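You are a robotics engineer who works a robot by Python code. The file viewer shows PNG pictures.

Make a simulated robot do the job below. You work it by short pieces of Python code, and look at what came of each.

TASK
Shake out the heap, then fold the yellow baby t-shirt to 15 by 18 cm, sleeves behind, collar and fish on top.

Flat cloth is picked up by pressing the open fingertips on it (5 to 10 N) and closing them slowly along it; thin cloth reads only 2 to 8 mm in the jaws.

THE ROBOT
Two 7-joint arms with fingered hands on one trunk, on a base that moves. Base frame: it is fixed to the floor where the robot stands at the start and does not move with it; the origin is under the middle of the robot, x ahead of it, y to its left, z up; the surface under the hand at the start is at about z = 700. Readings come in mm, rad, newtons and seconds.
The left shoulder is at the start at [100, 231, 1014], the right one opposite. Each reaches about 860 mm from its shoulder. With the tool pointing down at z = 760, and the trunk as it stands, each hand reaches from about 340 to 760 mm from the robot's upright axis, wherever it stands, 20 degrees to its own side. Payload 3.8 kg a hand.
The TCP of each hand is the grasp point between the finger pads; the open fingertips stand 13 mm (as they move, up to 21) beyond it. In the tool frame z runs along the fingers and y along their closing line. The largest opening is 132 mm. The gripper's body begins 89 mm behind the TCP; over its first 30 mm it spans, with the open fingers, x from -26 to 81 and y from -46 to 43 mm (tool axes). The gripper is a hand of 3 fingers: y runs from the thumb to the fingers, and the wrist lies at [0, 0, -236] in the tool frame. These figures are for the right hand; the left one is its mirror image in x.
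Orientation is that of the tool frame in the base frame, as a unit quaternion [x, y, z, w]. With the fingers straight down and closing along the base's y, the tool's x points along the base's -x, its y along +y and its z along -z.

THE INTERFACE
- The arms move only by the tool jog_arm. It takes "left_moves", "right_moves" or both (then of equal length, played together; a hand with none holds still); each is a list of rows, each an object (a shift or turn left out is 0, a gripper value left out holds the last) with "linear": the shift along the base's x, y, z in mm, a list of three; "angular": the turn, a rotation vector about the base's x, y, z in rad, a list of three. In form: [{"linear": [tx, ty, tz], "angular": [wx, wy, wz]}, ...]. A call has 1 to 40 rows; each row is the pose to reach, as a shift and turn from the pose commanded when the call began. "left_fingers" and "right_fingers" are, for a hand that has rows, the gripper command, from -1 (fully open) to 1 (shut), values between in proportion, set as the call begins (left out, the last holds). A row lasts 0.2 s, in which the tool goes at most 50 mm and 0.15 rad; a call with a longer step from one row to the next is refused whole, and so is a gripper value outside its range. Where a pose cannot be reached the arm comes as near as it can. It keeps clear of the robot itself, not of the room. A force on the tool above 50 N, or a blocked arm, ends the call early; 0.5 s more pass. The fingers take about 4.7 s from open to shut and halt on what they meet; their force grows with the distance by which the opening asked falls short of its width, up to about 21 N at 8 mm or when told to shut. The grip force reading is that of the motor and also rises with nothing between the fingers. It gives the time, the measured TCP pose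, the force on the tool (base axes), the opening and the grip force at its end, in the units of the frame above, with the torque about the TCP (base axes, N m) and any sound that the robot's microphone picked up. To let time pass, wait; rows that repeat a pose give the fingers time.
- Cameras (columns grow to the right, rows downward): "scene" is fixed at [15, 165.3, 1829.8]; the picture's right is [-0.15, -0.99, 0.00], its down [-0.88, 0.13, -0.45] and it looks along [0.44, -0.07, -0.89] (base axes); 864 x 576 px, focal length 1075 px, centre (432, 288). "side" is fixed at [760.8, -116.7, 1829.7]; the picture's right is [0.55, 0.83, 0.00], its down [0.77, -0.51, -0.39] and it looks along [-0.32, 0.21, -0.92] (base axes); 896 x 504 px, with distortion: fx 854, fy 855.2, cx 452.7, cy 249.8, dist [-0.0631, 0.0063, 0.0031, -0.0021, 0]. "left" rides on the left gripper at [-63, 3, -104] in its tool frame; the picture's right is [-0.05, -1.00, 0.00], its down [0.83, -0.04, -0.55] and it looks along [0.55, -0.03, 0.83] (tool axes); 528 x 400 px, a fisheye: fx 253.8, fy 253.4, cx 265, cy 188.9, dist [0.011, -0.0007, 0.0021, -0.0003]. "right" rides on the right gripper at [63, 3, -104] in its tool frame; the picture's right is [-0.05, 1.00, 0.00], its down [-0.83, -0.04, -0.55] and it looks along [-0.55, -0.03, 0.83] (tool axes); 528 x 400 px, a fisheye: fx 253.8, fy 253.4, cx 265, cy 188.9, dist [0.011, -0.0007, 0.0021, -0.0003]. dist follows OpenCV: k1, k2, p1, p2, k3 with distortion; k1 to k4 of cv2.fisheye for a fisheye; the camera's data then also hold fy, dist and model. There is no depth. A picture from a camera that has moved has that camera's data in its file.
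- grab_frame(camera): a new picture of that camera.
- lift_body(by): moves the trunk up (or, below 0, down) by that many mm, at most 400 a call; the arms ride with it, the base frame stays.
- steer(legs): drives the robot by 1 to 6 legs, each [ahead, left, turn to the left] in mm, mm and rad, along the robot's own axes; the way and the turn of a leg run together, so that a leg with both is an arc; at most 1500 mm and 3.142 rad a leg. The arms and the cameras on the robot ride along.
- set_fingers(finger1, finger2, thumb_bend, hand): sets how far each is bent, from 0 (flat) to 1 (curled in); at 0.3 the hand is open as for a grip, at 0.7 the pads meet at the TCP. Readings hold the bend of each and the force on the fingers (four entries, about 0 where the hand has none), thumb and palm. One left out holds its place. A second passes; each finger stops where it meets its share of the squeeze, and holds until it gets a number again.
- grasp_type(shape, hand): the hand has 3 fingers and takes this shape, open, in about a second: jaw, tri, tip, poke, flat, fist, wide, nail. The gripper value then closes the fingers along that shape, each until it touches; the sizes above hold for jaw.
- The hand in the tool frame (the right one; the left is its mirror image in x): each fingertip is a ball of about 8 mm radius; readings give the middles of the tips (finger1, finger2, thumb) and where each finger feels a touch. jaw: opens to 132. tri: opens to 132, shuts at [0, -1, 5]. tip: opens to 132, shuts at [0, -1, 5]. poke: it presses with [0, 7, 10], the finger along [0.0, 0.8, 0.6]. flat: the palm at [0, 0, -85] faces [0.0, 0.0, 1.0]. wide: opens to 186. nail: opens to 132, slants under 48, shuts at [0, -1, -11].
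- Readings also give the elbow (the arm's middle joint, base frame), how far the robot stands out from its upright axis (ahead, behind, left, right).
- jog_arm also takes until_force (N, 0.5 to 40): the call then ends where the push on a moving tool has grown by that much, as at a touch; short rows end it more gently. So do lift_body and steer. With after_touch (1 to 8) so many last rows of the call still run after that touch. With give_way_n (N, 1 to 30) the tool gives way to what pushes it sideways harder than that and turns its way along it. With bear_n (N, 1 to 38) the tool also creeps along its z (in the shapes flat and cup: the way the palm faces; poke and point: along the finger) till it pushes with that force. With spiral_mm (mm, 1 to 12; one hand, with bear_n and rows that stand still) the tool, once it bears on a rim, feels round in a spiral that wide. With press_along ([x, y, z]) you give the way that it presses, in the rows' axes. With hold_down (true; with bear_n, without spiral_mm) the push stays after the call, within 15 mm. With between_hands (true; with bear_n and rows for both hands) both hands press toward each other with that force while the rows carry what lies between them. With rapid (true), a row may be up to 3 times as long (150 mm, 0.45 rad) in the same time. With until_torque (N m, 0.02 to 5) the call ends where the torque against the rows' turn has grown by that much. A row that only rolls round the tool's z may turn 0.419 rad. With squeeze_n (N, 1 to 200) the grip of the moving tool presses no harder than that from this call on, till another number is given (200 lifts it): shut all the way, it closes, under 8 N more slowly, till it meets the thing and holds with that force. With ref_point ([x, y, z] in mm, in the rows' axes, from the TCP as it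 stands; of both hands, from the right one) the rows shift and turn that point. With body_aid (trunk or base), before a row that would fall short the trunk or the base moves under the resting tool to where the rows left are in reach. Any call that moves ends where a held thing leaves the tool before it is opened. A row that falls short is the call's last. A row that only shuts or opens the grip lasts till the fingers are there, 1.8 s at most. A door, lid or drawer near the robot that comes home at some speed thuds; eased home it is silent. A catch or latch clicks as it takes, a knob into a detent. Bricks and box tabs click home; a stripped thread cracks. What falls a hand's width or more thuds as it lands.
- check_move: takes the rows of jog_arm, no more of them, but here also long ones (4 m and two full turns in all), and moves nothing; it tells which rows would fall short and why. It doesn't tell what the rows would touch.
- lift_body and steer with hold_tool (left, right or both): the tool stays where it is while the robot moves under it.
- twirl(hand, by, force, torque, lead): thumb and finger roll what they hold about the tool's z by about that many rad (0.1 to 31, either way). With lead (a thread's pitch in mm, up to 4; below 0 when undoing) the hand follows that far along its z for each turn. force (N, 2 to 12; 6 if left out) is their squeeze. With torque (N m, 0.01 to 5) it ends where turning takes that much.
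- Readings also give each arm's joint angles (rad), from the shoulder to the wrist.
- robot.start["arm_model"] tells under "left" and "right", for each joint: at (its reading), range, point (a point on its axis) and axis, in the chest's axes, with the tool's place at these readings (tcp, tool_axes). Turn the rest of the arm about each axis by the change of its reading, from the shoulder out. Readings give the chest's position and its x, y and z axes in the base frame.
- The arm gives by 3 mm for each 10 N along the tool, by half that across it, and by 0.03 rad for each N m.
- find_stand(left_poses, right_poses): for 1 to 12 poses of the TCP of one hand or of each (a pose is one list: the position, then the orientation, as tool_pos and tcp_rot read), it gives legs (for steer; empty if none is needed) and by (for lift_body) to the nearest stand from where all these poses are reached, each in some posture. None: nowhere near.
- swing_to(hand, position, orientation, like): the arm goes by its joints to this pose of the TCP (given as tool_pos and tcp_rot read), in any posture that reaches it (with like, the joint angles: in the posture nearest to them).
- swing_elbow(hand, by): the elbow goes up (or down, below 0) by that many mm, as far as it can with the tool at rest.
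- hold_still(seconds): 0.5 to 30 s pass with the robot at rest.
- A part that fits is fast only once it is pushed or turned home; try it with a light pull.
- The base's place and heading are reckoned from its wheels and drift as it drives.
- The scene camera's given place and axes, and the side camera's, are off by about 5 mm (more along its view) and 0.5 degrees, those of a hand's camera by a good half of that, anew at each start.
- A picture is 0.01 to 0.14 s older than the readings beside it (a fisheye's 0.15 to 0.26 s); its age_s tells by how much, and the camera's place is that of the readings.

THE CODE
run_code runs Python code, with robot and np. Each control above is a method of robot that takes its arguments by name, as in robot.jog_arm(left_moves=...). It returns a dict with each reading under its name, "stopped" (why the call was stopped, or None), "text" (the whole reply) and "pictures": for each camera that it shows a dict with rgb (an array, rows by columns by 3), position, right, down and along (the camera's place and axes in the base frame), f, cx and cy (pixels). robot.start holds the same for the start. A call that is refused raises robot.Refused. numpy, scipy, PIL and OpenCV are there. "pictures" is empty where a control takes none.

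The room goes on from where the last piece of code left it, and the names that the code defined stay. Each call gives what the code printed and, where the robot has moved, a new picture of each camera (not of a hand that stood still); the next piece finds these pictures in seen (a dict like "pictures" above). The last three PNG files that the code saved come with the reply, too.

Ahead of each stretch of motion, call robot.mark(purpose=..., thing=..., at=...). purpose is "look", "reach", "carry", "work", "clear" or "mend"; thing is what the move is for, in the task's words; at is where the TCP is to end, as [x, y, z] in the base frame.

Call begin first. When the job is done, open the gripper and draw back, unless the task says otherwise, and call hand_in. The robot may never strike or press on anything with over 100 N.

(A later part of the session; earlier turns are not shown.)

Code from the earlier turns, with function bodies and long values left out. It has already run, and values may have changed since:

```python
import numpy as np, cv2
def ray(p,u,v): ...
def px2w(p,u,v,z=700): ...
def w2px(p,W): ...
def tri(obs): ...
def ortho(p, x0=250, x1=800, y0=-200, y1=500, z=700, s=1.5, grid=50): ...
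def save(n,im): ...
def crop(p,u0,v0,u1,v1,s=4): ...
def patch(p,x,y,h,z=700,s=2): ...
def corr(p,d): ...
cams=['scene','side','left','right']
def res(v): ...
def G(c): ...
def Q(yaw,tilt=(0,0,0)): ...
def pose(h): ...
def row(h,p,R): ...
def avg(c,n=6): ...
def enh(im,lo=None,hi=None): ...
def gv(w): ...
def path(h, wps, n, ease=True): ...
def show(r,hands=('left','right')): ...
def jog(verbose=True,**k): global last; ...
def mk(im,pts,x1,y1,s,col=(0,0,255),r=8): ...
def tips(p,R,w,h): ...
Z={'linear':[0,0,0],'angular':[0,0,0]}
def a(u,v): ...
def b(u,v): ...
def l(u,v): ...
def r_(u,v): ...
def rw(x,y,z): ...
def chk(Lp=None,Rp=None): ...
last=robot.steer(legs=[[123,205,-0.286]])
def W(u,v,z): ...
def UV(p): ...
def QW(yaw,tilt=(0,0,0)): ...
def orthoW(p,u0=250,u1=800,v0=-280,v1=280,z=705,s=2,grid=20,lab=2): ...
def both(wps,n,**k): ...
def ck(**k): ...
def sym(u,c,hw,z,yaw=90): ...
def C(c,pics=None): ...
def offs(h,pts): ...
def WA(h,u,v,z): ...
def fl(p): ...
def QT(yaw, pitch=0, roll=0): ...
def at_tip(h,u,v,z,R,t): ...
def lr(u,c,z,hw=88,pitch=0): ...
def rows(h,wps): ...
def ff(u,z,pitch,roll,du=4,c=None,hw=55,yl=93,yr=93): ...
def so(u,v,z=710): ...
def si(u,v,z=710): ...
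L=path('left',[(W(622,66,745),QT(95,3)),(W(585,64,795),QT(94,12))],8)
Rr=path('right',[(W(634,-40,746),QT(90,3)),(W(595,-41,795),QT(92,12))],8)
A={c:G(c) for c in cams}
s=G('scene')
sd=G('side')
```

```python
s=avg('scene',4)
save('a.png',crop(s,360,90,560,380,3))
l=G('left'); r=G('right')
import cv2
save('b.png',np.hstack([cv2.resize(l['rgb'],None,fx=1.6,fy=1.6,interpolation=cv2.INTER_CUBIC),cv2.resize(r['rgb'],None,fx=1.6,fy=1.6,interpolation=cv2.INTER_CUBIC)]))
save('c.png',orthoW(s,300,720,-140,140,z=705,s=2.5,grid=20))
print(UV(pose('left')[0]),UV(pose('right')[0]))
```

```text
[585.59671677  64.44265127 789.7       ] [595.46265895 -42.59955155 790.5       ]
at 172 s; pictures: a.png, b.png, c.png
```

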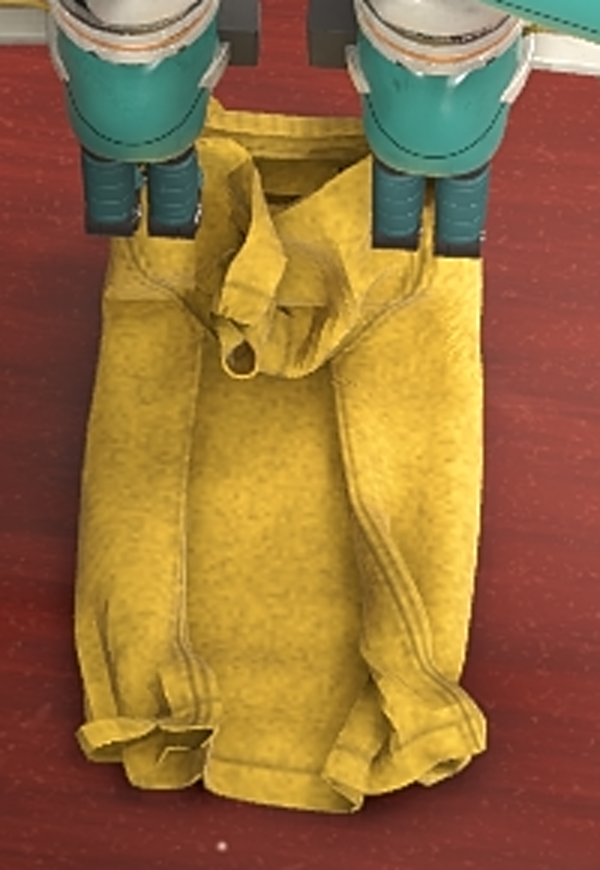

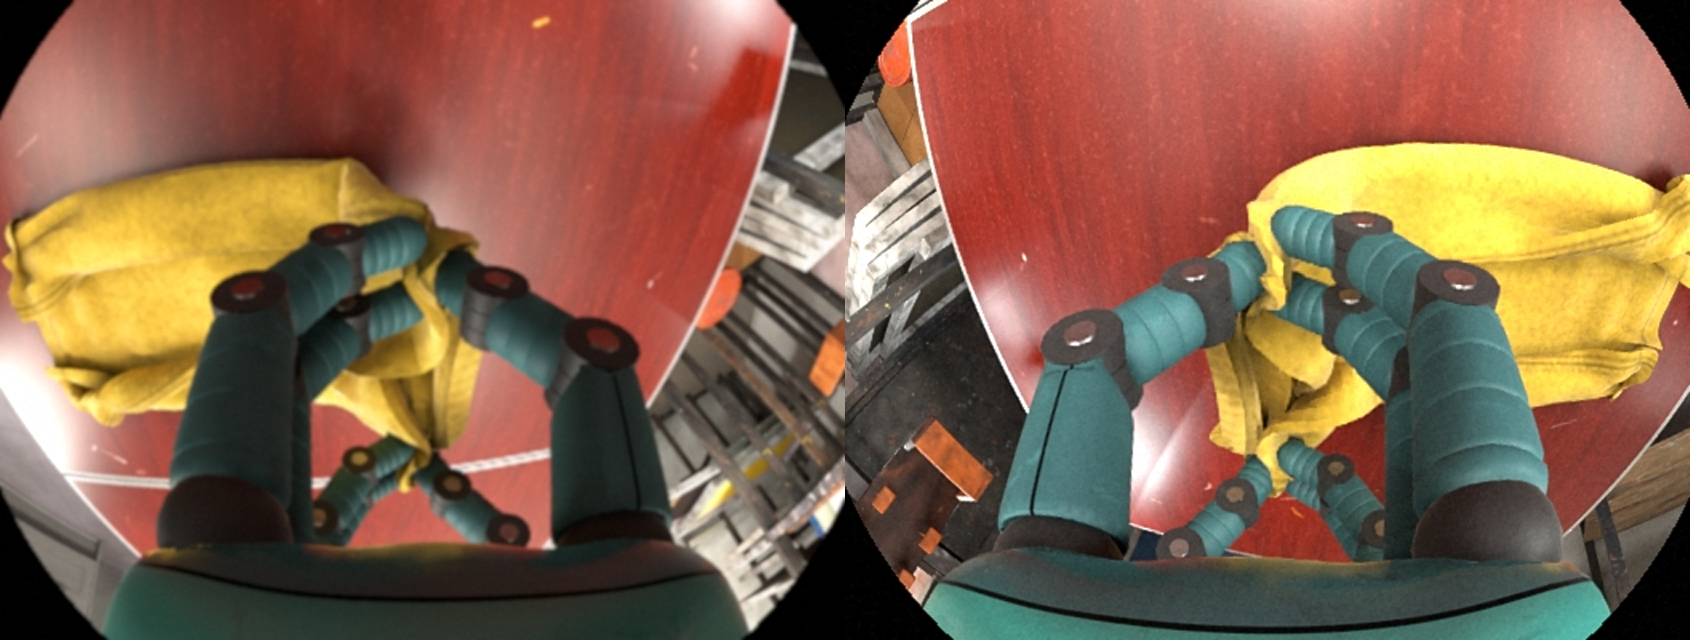

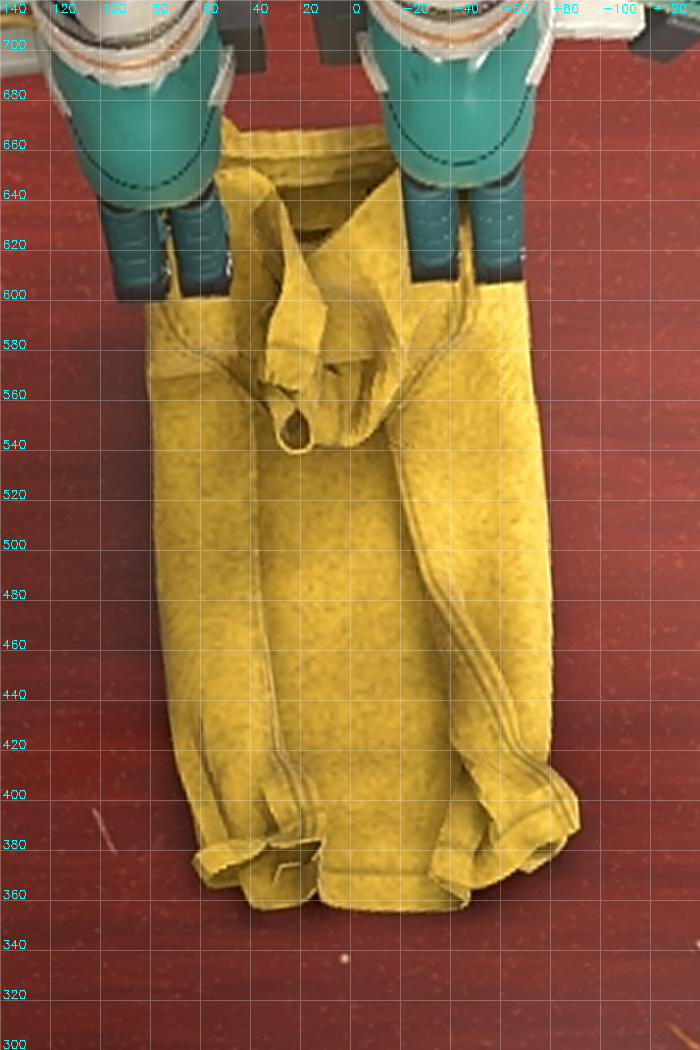

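```python
for back in (135,150):
  for pit in (45,60):
    print(back,pit)
    L=path('left',[(W(570,63,806),QT(94,22)),(W(412+back,58,751),QT(94,pit))],12)
    R=path('right',[(W(579,-42,806),QT(92,22)),(W(416+back,-47,751),QT(92,pit))],12)
    ck(left_moves=L,right_moves=R)
# where does the collar hang now
s=G('scene');l=G('left');r=G('right')
save('a.png',np.hstack([crop(l,200,100,400,330,4),crop(r,180,100,380,330,4)]))
```

```text
135 45
every row is in reach
135 60
every row is in reach
150 45
every row is in reach
150 60
every row is in reach
at 172 s; pictures: scene, side, a.png
```

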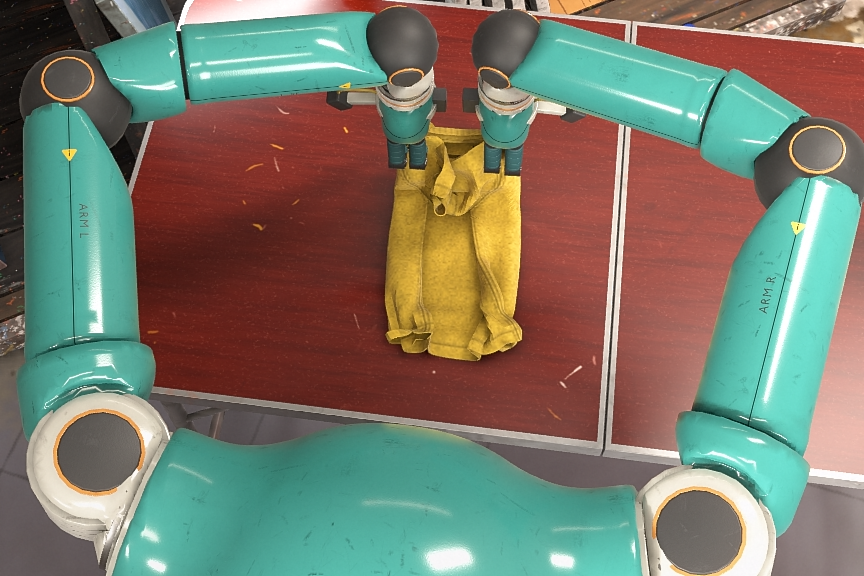

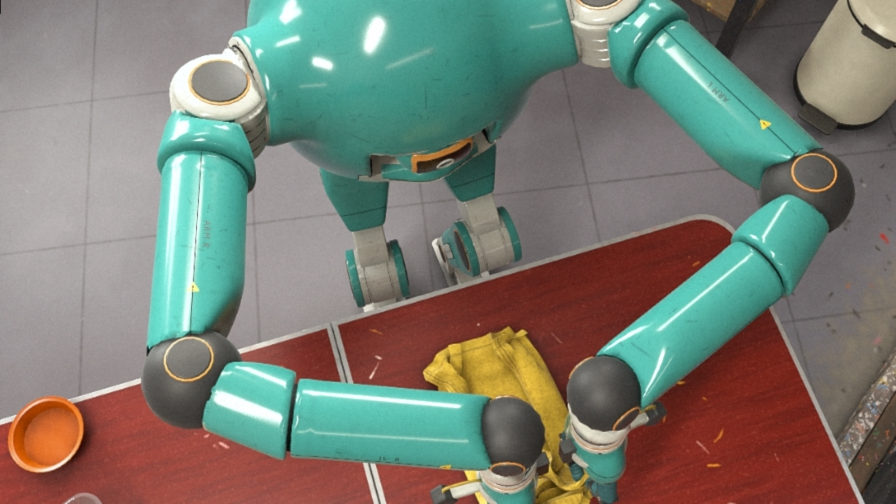

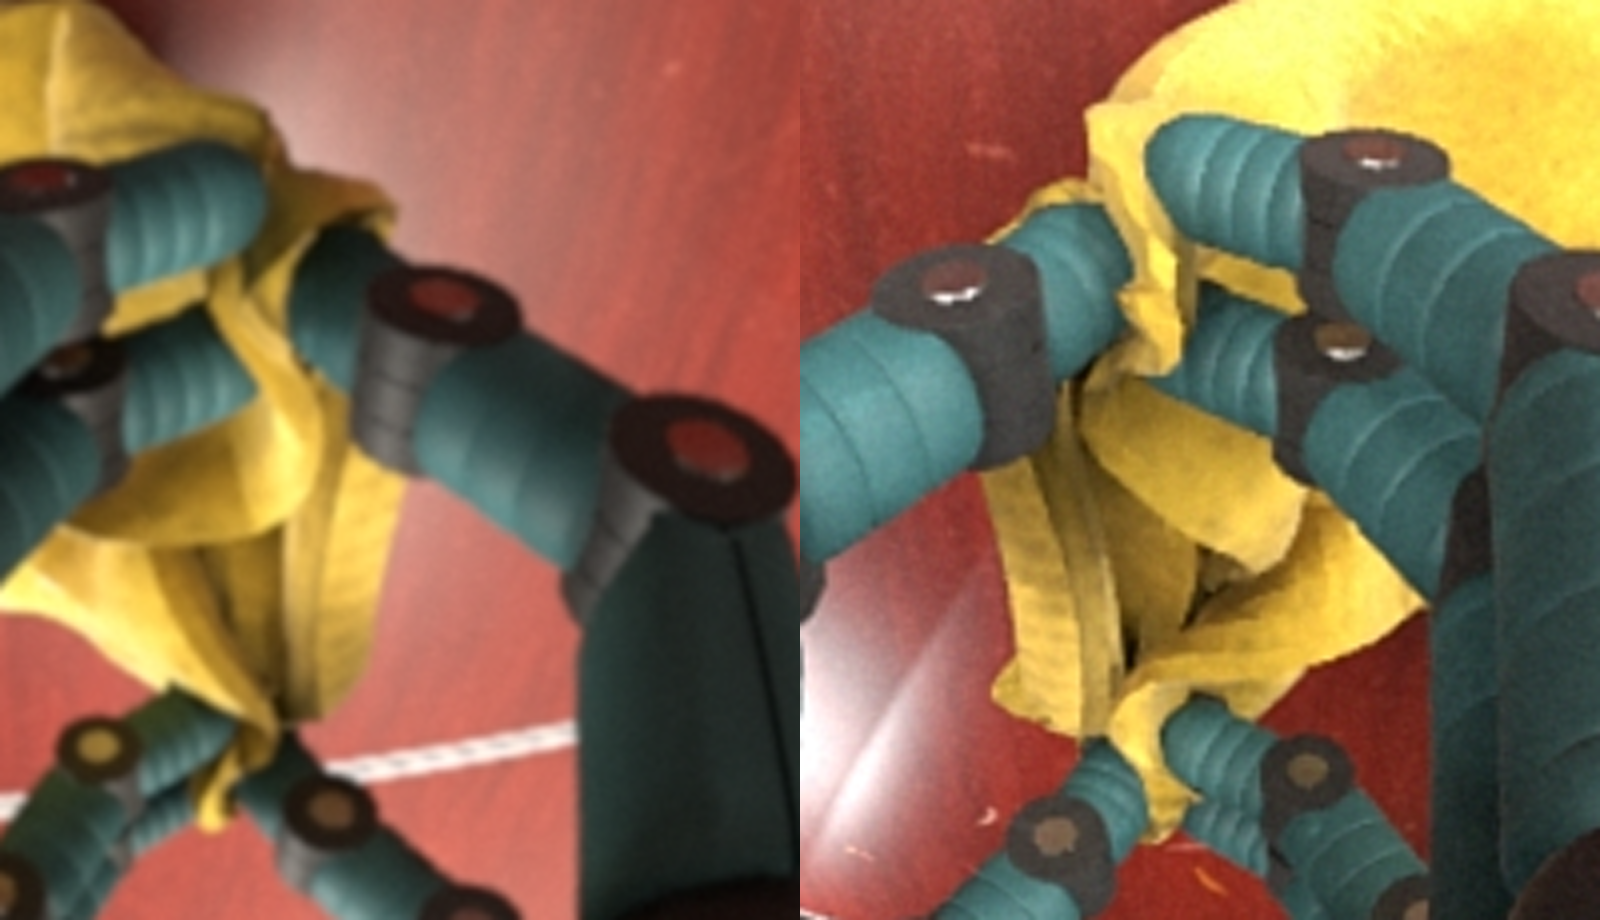

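```python
robot.mark(purpose='work',thing='fold the collar end of the yellow t-shirt over to the hem',at=[float(x) for x in W(412,54,751)])
L=path('left',[(W(572,63,806),QT(94,28))],4)
R=path('right',[(W(580,-43,806),QT(92,28))],4)
jog(left_moves=L,right_moves=R,verbose=False)
last=robot.steer(legs=[[-135,-7,0]])
print(last['stopped'],last['robot x, y, heading'] if 'robot x, y, heading' in last else '')
print(UV(pose('left')[0]),UV(pose('right')[0]))
print(last['left_ft_force'],last['right_ft_force'],last['left_gripper_width'],last['right_gripper_width'])
s=avg('scene',3)
save('a.png',crop(s,340,150,580,420,3))
```

```text
None [20.6, 224.1, -0.281]
[440.11765039  56.53055646 806.1       ] [448.4145547  -48.67368004 805.5       ]
[0.4, -0.1, -0.4] [0.2, 0.1, 0.2] 0.7 1.0
at 176 s; pictures: scene, right, left, side, a.png
```

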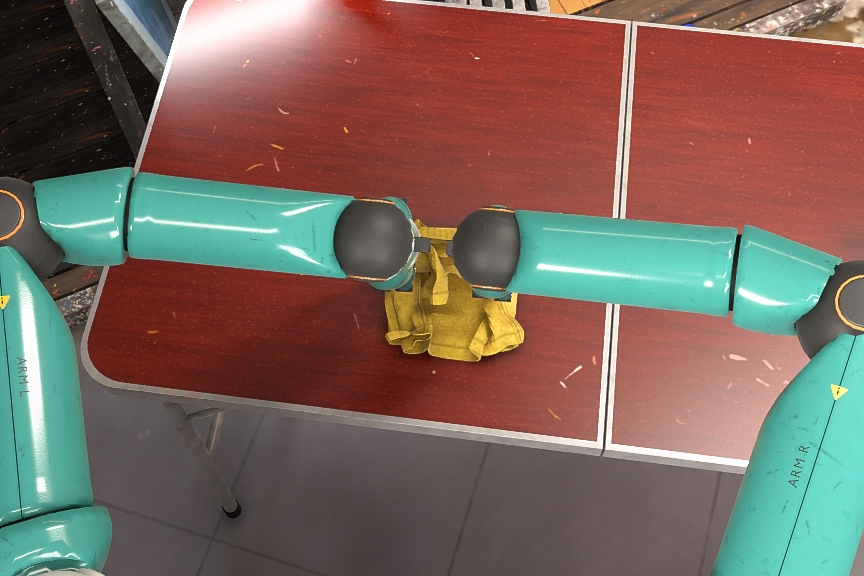

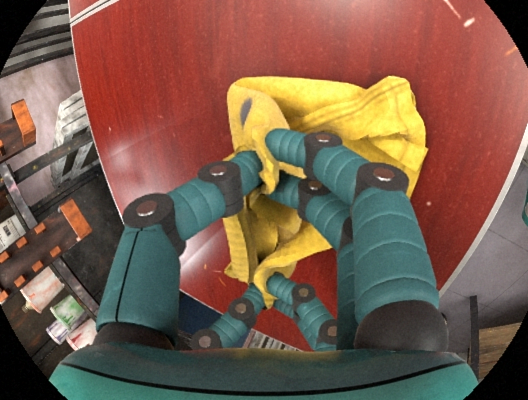

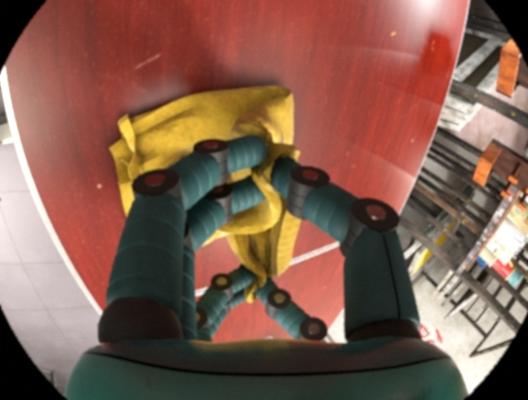

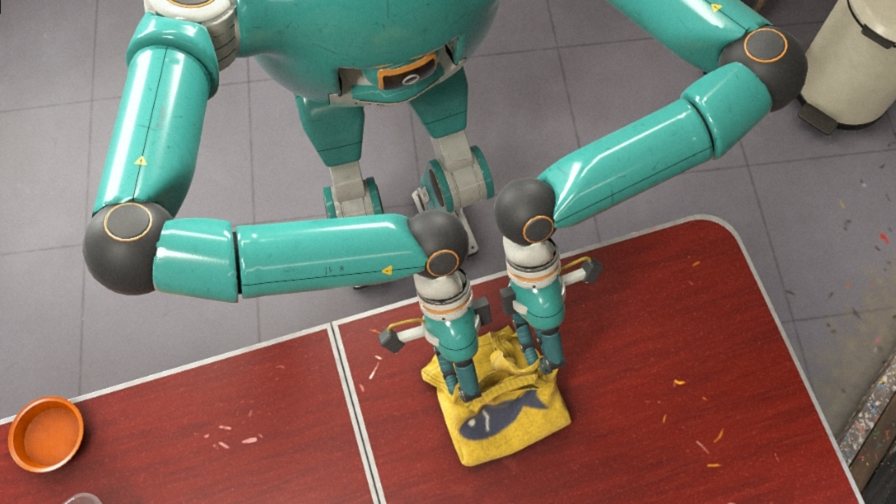

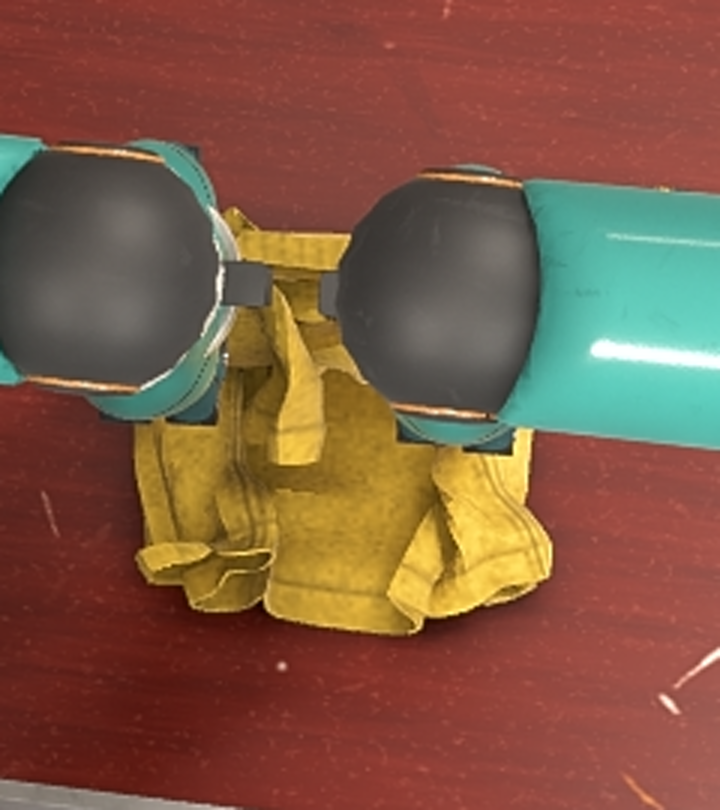

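```python
sd=avg('side',4)
save('a.png',crop(sd,400,310,600,480,5))
save('b.png',orthoW(sd,300,600,-140,140,z=712,s=3,grid=20))
l=G('left');r=G('right')
save('c.png',np.hstack([orthoW(l,300,600,-140,140,z=710,s=2.5,grid=20),orthoW(r,300,600,-140,140,z=710,s=2.5,grid=20)]))
```

```text
at 176 s; pictures: a.png, b.png, c.png
```

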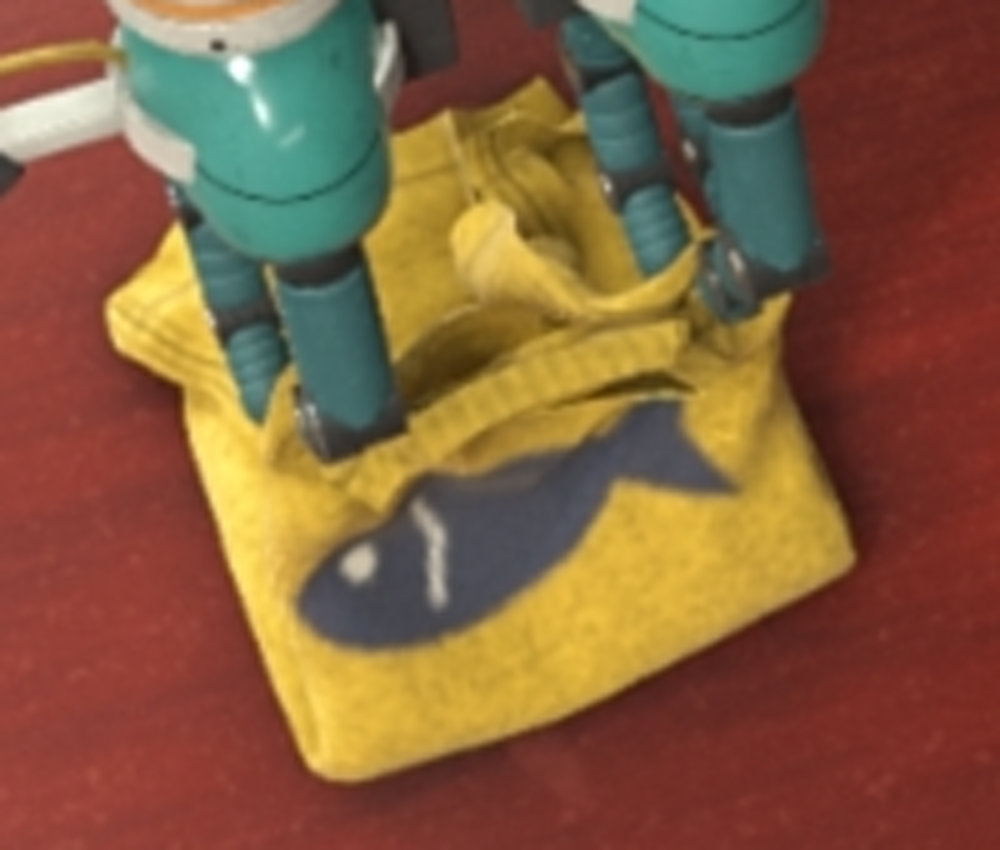

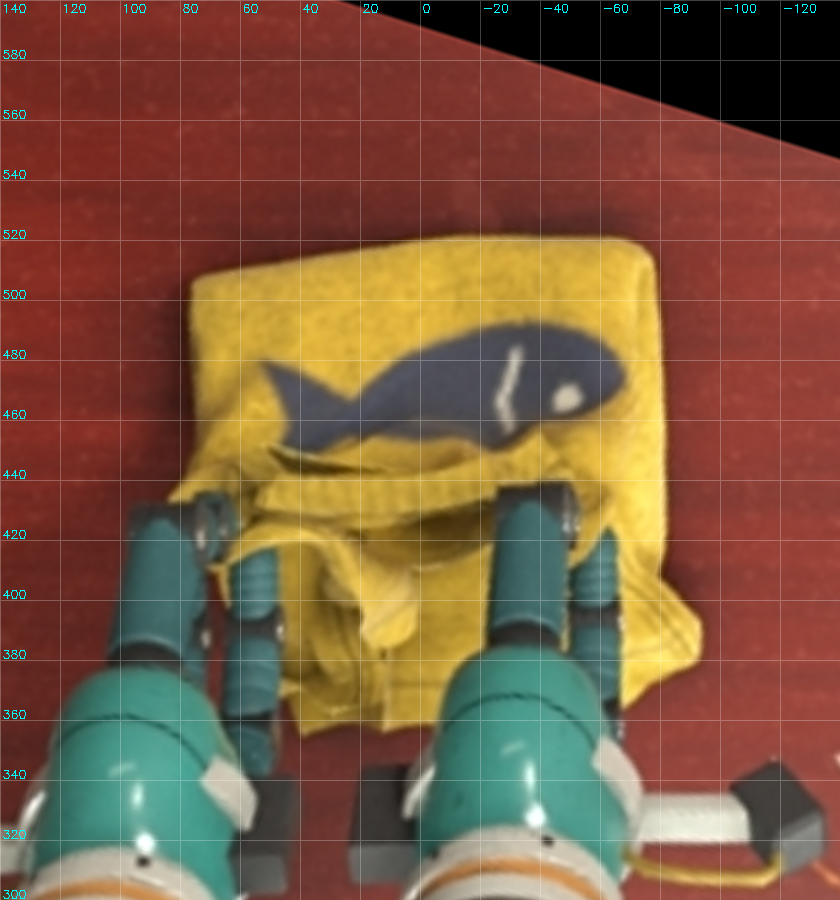

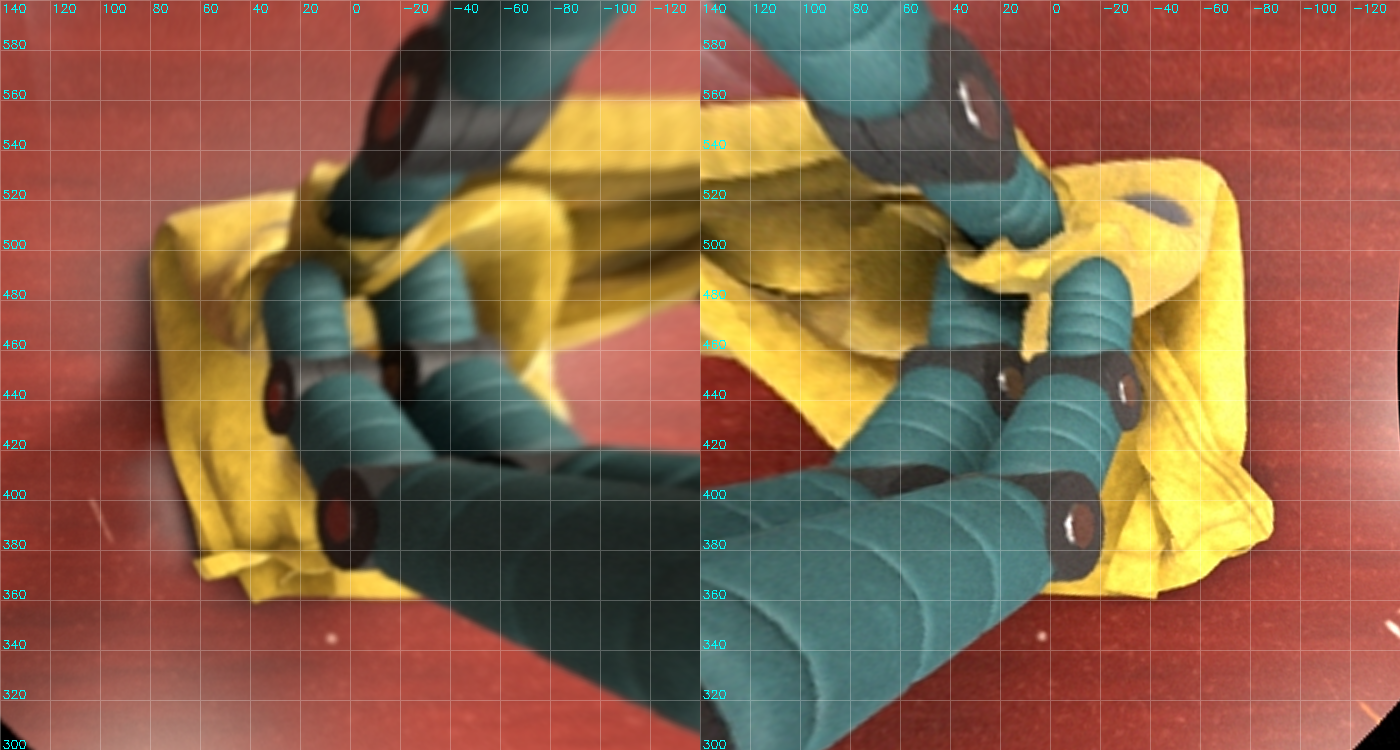

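```python
robot.mark(purpose='work',thing='lay the collar end of the yellow t-shirt down on the hem',at=[float(x) for x in W(398,54,752)])
L=path('left',[(W(416,55,783),QT(94,44)),(W(398,54,752),QT(94,55))],7)
R=path('right',[(W(425,-51,783),QT(92,44)),(W(407,-53,752),QT(92,55))],7)
if ck(left_moves=L,right_moves=R):
    jog(left_moves=L,right_moves=R,verbose=False)
print(last['stopped'],UV(pose('left')[0]),UV(pose('right')[0]))
print(last['left_ft_force'],last['right_ft_force'],last['left_gripper_width'],last['right_gripper_width'])
sd=avg('side',4); s=avg('scene',3)
save('a.png',crop(sd,400,300,600,480,5))
save('b.png',np.hstack([orthoW(sd,300,600,-140,140,z=712,s=3,grid=20),orthoW(s,300,600,-140,140,z=712,s=3,grid=20)]))
l=G('left');r=G('right')
save('c.png',np.hstack([crop(l,100,30,380,330,3),crop(r,160,30,440,330,3)]))
```

```text
every row is in reach
None [397.05947334  53.92990478 752.1       ] [406.6779333  -52.97535809 752.2       ]
[0.1, -0.3, -0.2] [0.1, 0.0, 0.4] 0.4 0.8
at 178 s; pictures: scene, right, left, side, a.png, b.png, c.png
```

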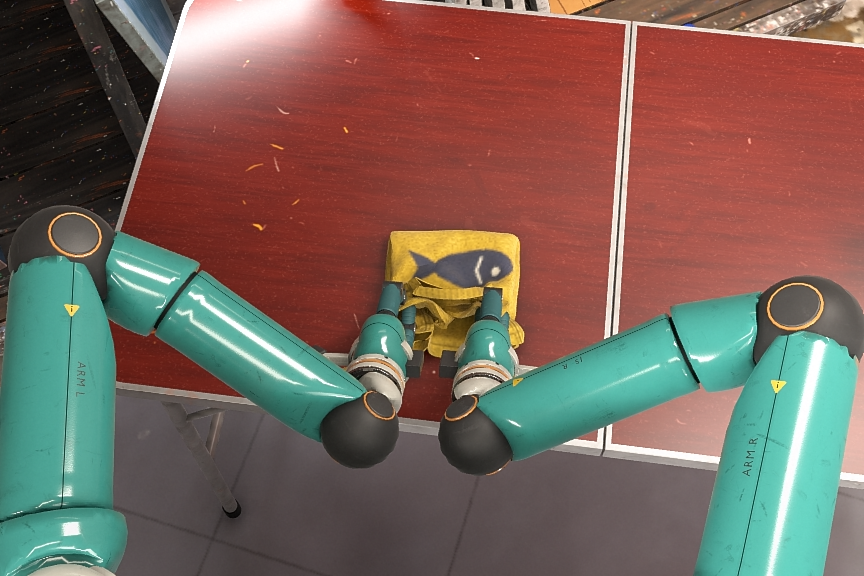

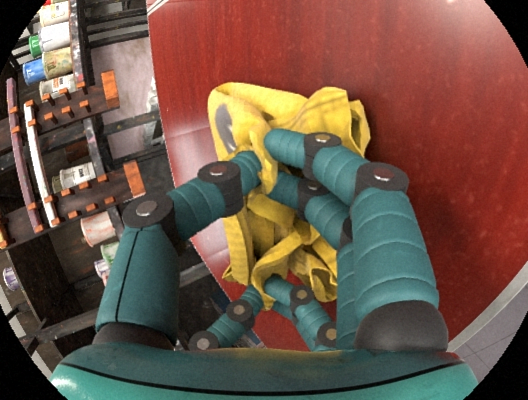

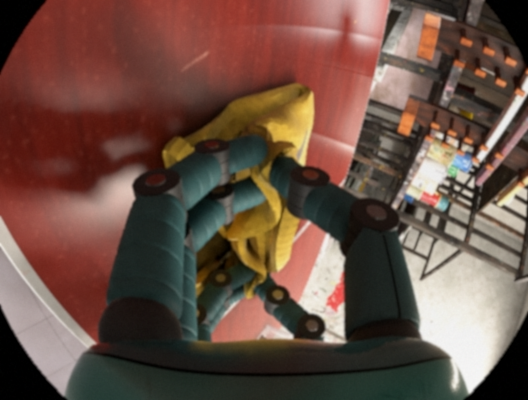

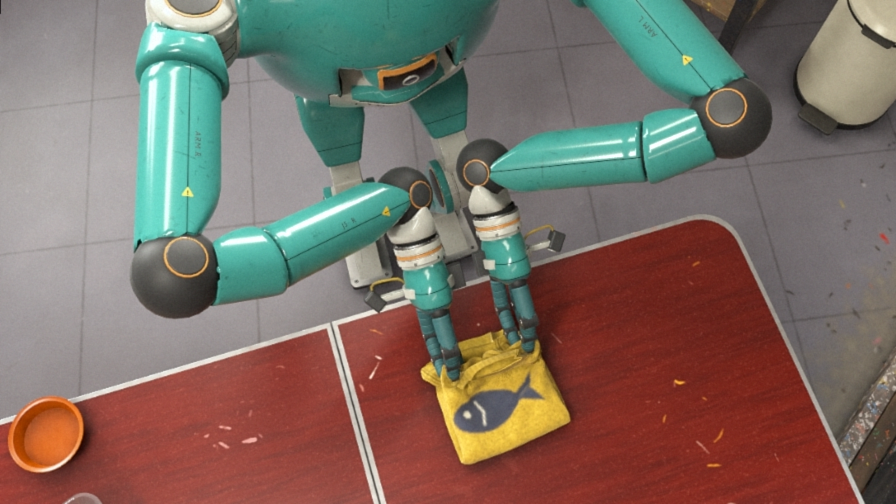

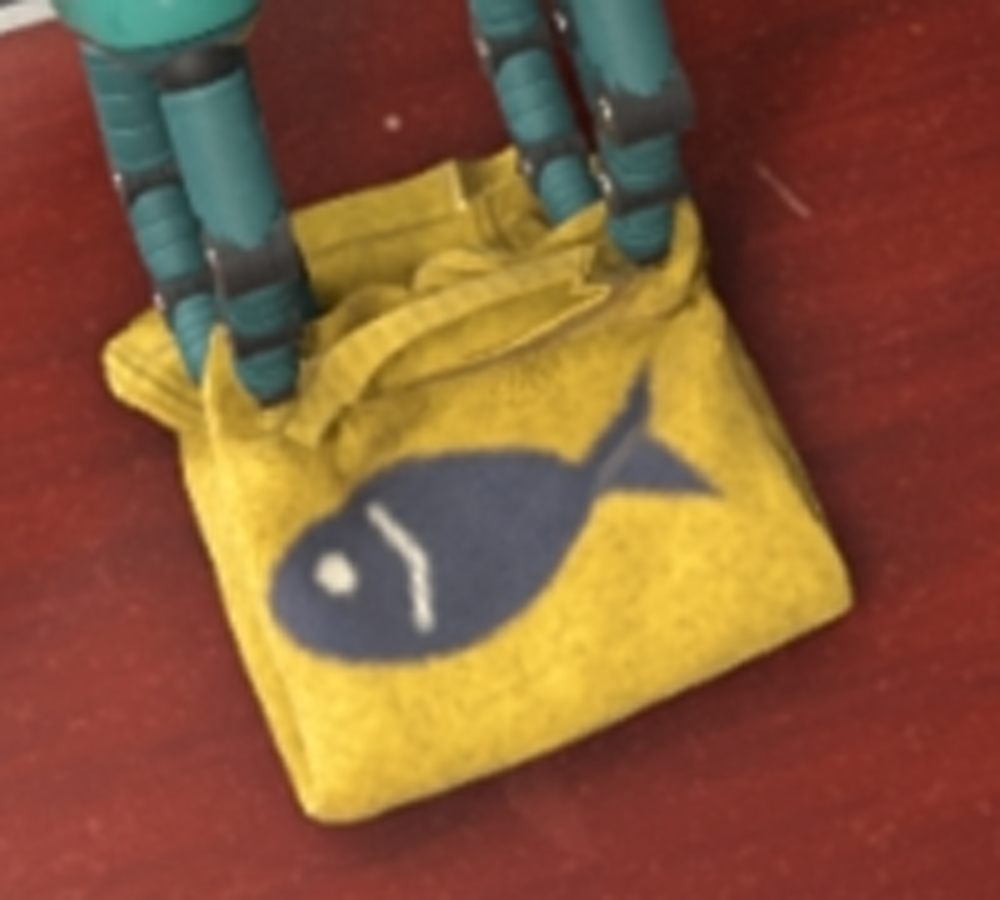

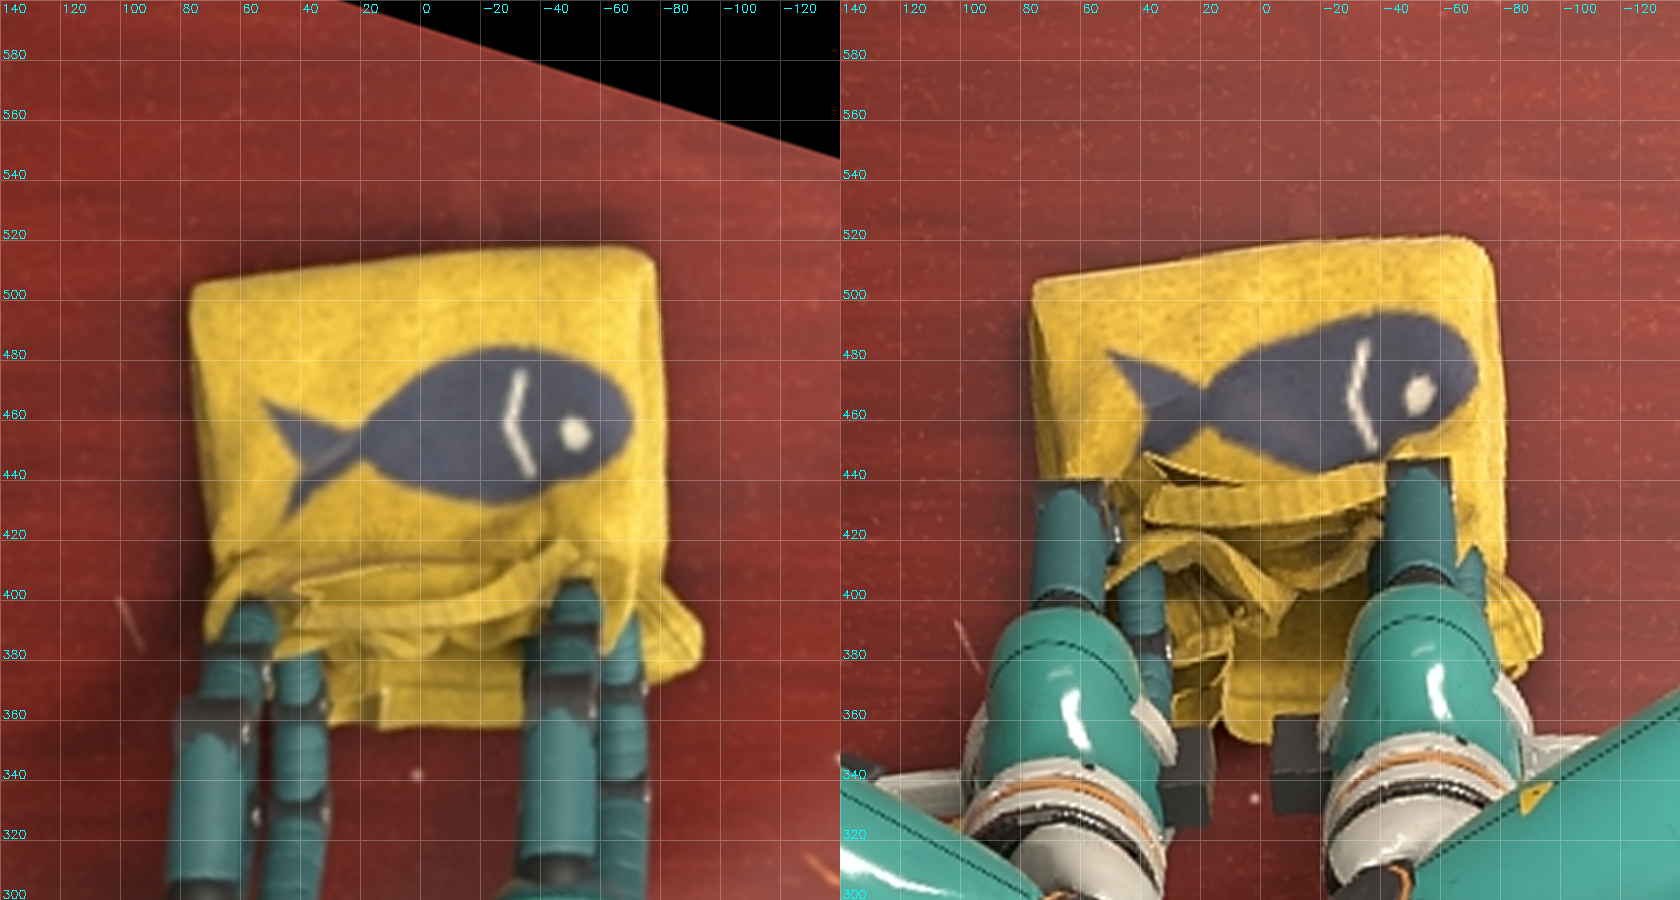

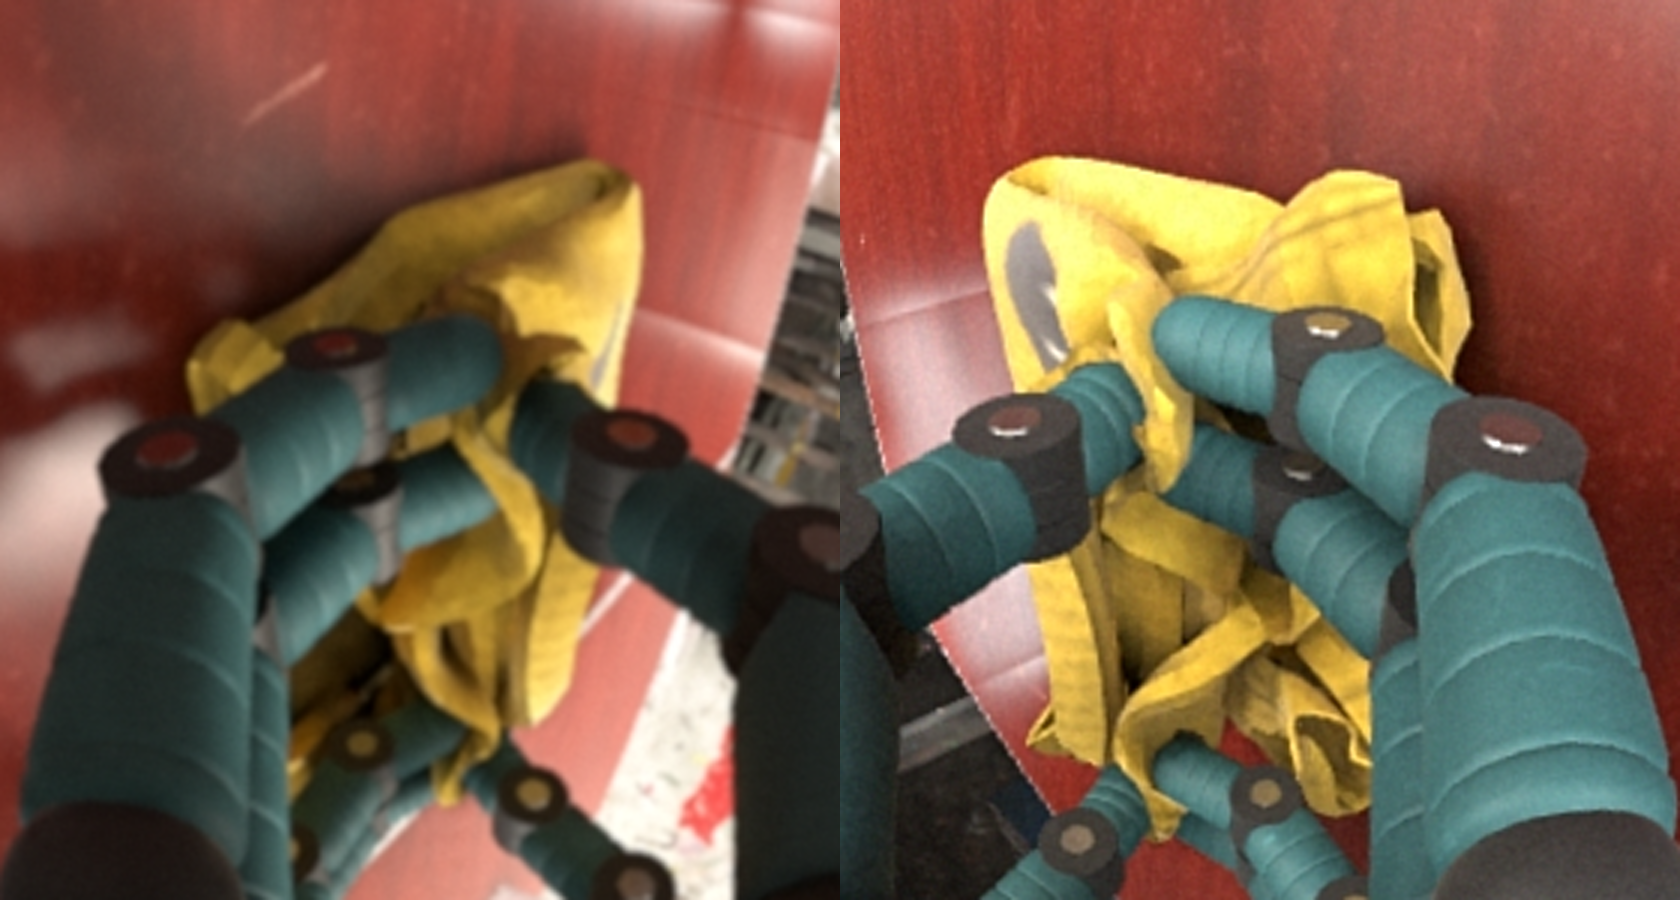

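```python
robot.mark(purpose='work',thing='draw the top layer of the yellow t-shirt to 18 cm length',at=[float(x) for x in W(380,53,753)])
L=path('left',[(W(380,53,753),QT(94,64))],5)
R=path('right',[(W(386,-55,753),QT(92,64))],5)
if ck(left_moves=L,right_moves=R):
    jog(left_moves=L,right_moves=R,verbose=False)
print(last['stopped'],UV(pose('left')[0]),UV(pose('right')[0]))
print(last['left_ft_force'],last['right_ft_force'],last['left_gripper_width'],last['right_gripper_width'])
sd=avg('side',4); s=avg('scene',3)
save('a.png',crop(sd,400,300,600,480,5))
save('b.png',np.hstack([orthoW(sd,300,600,-140,140,z=712,s=3,grid=20),orthoW(s,300,600,-140,140,z=712,s=3,grid=20)]))
l=G('left');r=G('right')
save('c.png',np.hstack([crop(l,100,30,380,330,3),crop(r,160,30,440,330,3)]))
```

```text
every row is in reach
None [380.38619051  52.56915509 753.1       ] [385.66546429 -55.16765045 753.7       ]
[0.0, -0.3, -0.6] [0.4, -0.1, 0.3] 0.4 0.8
at 179 s; pictures: scene, right, left, side, a.png, b.png, c.png
```

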